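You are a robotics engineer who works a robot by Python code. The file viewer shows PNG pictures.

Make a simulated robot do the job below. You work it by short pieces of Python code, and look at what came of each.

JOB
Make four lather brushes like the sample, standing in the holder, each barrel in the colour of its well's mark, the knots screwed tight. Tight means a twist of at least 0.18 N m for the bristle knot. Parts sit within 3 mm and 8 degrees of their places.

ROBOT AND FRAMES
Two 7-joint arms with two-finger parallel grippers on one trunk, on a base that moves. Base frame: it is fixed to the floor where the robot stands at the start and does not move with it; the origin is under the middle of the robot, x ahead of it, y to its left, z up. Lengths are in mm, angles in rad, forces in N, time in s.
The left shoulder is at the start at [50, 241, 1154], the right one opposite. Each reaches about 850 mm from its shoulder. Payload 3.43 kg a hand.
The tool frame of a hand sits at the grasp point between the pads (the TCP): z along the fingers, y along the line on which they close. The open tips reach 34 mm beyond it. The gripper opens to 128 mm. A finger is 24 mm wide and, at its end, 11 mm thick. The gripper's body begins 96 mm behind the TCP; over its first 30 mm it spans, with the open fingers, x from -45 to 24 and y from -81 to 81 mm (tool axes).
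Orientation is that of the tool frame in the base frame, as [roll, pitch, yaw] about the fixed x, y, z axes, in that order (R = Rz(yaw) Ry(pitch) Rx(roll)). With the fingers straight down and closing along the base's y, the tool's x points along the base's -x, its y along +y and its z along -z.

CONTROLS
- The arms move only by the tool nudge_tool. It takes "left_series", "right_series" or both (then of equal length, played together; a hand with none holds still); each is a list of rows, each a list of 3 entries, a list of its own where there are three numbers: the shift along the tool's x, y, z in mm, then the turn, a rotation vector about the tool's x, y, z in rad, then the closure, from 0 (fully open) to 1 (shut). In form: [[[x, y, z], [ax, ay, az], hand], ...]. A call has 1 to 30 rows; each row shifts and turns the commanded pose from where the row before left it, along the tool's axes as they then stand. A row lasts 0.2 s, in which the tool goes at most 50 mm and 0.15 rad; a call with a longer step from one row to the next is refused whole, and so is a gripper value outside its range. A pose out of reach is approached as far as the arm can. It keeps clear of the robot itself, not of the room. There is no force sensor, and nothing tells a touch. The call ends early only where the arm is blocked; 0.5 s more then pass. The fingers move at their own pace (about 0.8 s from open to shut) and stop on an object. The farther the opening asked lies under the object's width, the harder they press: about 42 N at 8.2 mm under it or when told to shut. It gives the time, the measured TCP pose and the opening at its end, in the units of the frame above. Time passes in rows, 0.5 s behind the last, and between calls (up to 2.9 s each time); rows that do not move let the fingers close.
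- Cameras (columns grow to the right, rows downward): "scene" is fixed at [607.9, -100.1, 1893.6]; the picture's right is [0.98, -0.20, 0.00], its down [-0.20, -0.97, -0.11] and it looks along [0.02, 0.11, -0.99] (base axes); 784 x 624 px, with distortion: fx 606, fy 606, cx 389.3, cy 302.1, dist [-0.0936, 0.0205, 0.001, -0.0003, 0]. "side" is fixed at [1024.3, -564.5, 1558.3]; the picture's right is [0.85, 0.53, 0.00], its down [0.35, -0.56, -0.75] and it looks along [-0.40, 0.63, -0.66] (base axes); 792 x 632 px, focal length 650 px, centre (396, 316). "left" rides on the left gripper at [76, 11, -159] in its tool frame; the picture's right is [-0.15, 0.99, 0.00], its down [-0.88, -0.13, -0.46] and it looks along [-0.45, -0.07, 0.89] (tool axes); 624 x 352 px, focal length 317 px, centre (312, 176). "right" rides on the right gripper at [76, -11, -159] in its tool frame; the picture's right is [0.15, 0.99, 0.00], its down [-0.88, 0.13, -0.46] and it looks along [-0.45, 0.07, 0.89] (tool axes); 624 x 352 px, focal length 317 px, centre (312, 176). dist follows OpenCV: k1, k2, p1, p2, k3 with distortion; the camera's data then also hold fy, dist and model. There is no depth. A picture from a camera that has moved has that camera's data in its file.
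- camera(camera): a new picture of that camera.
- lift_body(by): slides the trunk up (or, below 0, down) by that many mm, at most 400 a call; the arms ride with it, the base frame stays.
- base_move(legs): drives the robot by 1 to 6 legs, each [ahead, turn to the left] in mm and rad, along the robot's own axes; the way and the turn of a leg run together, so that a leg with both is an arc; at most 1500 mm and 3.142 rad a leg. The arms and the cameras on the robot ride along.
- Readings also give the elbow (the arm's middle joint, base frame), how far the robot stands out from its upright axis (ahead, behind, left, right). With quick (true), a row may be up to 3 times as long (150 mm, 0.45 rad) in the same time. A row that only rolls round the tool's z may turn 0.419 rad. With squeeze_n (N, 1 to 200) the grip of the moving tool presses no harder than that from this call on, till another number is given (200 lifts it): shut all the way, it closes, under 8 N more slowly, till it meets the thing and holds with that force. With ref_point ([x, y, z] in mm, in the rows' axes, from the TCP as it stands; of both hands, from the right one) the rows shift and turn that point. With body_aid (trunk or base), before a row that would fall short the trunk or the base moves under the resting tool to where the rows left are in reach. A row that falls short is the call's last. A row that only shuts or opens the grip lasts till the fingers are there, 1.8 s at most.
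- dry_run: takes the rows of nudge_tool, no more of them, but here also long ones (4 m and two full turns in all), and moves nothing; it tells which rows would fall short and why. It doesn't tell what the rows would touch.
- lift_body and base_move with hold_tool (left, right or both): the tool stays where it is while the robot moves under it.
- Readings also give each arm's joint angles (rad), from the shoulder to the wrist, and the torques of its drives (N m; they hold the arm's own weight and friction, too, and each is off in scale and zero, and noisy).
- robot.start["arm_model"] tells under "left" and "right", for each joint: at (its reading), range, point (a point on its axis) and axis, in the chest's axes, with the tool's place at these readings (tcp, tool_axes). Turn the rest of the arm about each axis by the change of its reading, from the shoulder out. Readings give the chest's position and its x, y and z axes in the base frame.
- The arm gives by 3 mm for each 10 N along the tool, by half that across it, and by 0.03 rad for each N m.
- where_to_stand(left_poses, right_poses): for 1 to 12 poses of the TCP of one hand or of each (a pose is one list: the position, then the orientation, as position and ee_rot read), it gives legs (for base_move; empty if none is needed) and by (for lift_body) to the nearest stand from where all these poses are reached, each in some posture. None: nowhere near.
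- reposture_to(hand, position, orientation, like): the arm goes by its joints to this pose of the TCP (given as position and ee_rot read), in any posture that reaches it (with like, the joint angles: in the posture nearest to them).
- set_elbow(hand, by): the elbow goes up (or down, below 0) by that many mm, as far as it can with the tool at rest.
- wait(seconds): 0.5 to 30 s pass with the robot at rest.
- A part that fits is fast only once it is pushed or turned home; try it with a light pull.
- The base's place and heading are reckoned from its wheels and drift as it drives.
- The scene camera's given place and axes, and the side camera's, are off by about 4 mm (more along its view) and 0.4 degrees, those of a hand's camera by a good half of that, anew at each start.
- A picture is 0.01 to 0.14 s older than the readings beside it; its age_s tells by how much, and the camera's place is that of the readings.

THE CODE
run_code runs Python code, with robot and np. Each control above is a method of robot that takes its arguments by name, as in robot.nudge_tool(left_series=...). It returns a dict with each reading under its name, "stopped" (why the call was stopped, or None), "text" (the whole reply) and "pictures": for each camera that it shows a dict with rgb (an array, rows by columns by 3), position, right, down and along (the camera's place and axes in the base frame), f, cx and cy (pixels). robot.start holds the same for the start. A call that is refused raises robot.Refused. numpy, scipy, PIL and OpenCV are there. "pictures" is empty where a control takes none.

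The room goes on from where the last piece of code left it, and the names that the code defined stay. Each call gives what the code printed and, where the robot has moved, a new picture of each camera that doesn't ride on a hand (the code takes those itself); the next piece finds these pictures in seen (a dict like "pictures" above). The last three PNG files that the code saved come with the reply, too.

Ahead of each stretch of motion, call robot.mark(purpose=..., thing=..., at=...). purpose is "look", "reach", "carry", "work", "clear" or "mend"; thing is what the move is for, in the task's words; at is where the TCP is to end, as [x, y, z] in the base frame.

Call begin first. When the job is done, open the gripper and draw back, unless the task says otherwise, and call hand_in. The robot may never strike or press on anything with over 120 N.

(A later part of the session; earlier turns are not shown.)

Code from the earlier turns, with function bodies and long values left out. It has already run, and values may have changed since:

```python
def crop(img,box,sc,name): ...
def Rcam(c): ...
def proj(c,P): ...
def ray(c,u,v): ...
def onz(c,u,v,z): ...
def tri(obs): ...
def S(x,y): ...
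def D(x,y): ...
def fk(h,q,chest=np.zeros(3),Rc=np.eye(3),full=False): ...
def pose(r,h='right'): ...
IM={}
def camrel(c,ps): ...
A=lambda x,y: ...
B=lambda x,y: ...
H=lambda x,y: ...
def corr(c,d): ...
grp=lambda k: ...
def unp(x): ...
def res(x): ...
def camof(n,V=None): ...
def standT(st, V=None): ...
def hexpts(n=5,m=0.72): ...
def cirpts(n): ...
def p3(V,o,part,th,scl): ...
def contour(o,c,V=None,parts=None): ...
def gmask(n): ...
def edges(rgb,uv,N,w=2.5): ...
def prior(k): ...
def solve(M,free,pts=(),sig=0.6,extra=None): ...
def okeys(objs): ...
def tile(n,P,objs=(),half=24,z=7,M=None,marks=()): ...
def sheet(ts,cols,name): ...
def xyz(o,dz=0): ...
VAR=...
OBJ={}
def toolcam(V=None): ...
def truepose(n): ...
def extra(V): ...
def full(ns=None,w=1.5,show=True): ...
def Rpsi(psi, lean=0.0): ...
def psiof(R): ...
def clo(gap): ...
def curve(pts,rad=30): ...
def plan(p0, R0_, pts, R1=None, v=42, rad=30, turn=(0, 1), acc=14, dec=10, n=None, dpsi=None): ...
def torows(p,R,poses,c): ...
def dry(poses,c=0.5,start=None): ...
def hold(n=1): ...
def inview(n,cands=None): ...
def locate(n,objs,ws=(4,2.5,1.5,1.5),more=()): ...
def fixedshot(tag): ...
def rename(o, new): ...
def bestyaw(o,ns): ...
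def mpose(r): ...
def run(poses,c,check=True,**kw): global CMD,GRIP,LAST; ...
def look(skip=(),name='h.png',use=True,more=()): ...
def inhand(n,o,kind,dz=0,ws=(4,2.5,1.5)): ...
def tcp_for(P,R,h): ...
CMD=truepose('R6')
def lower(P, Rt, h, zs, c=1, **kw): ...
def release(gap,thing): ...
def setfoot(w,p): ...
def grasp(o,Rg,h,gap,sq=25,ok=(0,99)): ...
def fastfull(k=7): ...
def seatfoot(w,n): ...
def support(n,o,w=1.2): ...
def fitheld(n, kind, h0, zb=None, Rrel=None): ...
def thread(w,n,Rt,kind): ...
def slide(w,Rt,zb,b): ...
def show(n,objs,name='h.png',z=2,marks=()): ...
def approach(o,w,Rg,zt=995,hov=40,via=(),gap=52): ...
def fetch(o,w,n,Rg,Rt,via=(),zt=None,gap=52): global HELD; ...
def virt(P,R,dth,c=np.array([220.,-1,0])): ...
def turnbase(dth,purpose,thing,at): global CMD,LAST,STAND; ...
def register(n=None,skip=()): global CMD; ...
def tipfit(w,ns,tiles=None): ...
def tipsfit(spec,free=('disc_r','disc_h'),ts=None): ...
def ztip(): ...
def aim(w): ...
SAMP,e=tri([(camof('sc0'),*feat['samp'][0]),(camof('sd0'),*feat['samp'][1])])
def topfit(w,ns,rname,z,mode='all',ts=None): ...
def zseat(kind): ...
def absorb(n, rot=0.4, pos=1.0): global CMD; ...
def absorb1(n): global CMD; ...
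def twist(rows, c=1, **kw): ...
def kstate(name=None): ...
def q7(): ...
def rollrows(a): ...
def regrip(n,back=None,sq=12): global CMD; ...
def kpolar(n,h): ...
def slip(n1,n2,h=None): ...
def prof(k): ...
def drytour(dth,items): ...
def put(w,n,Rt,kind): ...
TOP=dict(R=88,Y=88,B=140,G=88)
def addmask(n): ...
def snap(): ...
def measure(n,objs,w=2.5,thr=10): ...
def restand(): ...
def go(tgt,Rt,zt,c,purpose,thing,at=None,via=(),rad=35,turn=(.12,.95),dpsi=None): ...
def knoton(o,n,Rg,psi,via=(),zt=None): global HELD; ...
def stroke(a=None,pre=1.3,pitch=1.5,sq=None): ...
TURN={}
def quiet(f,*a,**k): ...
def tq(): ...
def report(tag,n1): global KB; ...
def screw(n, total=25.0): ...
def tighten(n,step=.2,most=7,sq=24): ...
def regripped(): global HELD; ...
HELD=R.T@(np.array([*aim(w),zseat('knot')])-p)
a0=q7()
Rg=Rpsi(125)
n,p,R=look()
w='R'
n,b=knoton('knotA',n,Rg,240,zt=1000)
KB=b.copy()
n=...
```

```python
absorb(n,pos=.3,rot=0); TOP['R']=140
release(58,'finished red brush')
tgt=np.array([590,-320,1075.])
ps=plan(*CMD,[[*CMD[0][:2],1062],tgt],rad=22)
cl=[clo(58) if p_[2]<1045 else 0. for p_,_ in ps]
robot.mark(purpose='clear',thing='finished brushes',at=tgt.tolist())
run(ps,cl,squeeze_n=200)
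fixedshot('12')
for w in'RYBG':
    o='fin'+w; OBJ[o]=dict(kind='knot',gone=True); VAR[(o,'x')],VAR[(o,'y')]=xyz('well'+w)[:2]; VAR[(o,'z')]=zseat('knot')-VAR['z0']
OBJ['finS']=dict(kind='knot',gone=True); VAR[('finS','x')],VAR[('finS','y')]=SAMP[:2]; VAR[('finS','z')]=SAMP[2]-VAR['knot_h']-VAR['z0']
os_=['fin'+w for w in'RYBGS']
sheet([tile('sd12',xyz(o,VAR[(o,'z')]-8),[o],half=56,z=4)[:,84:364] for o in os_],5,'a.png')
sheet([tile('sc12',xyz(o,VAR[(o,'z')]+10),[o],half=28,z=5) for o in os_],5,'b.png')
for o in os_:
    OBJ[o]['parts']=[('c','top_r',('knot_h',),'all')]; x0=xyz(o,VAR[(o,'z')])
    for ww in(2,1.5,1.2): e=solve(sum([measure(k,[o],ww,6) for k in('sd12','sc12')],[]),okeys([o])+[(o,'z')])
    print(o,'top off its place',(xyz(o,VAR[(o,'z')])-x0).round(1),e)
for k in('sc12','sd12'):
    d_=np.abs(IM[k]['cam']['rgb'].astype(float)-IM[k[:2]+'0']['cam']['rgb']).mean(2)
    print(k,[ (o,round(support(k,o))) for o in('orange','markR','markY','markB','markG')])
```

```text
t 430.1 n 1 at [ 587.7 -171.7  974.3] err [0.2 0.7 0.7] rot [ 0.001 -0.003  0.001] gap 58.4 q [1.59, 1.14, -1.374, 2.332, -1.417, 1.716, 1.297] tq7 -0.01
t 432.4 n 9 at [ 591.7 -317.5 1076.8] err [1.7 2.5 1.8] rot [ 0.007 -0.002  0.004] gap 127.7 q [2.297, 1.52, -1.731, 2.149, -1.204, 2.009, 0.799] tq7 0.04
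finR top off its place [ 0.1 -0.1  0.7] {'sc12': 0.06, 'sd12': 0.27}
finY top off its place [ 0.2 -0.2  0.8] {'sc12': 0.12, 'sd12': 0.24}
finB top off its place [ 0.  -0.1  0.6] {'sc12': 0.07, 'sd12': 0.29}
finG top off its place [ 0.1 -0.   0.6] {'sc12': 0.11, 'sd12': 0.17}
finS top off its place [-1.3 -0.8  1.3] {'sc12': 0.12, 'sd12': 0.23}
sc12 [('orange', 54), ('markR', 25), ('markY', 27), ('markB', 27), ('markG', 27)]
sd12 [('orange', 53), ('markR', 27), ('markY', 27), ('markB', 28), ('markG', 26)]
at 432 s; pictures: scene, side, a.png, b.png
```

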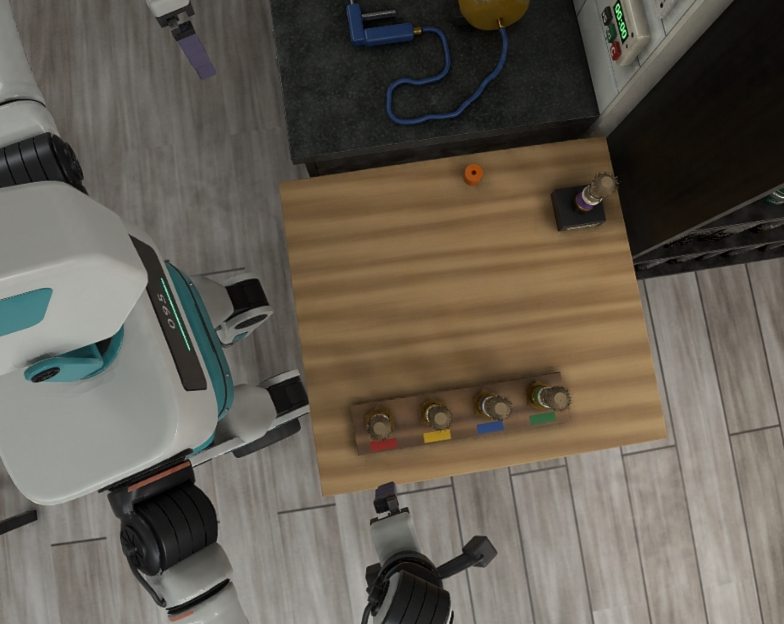

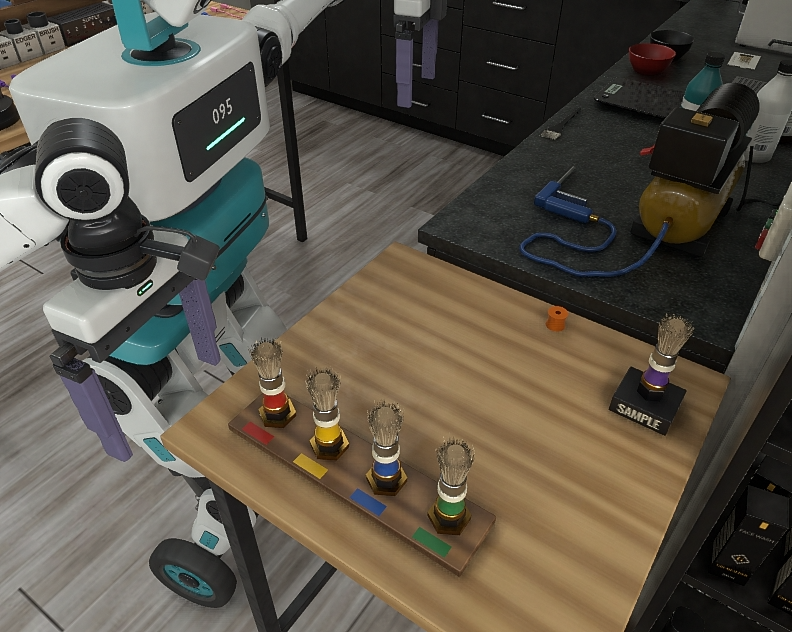

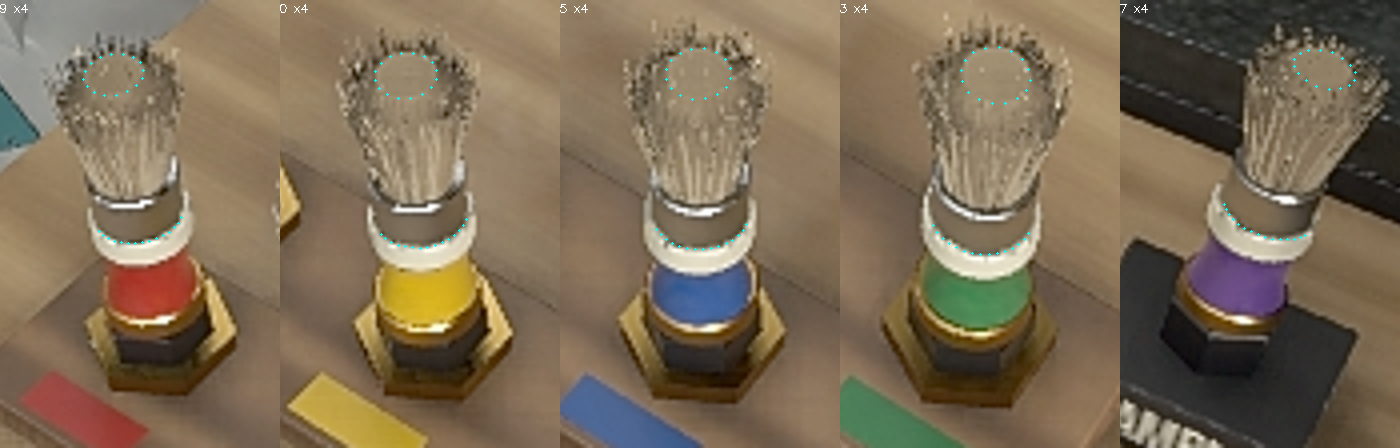

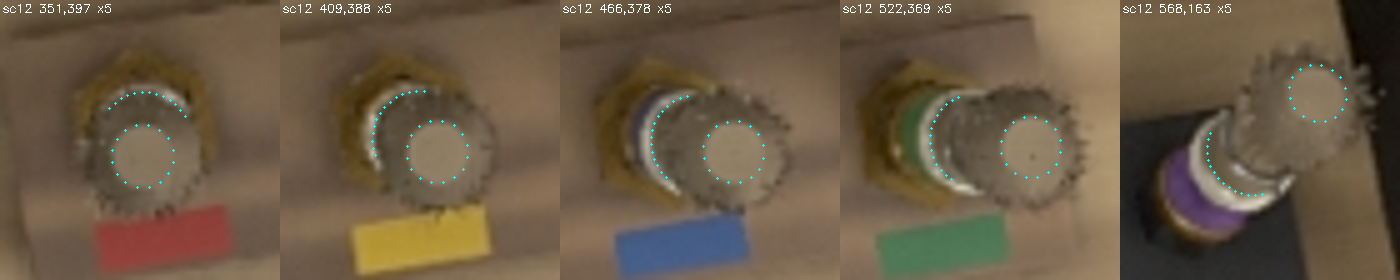

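Request:
hand_in()

```text
Handed in.
```

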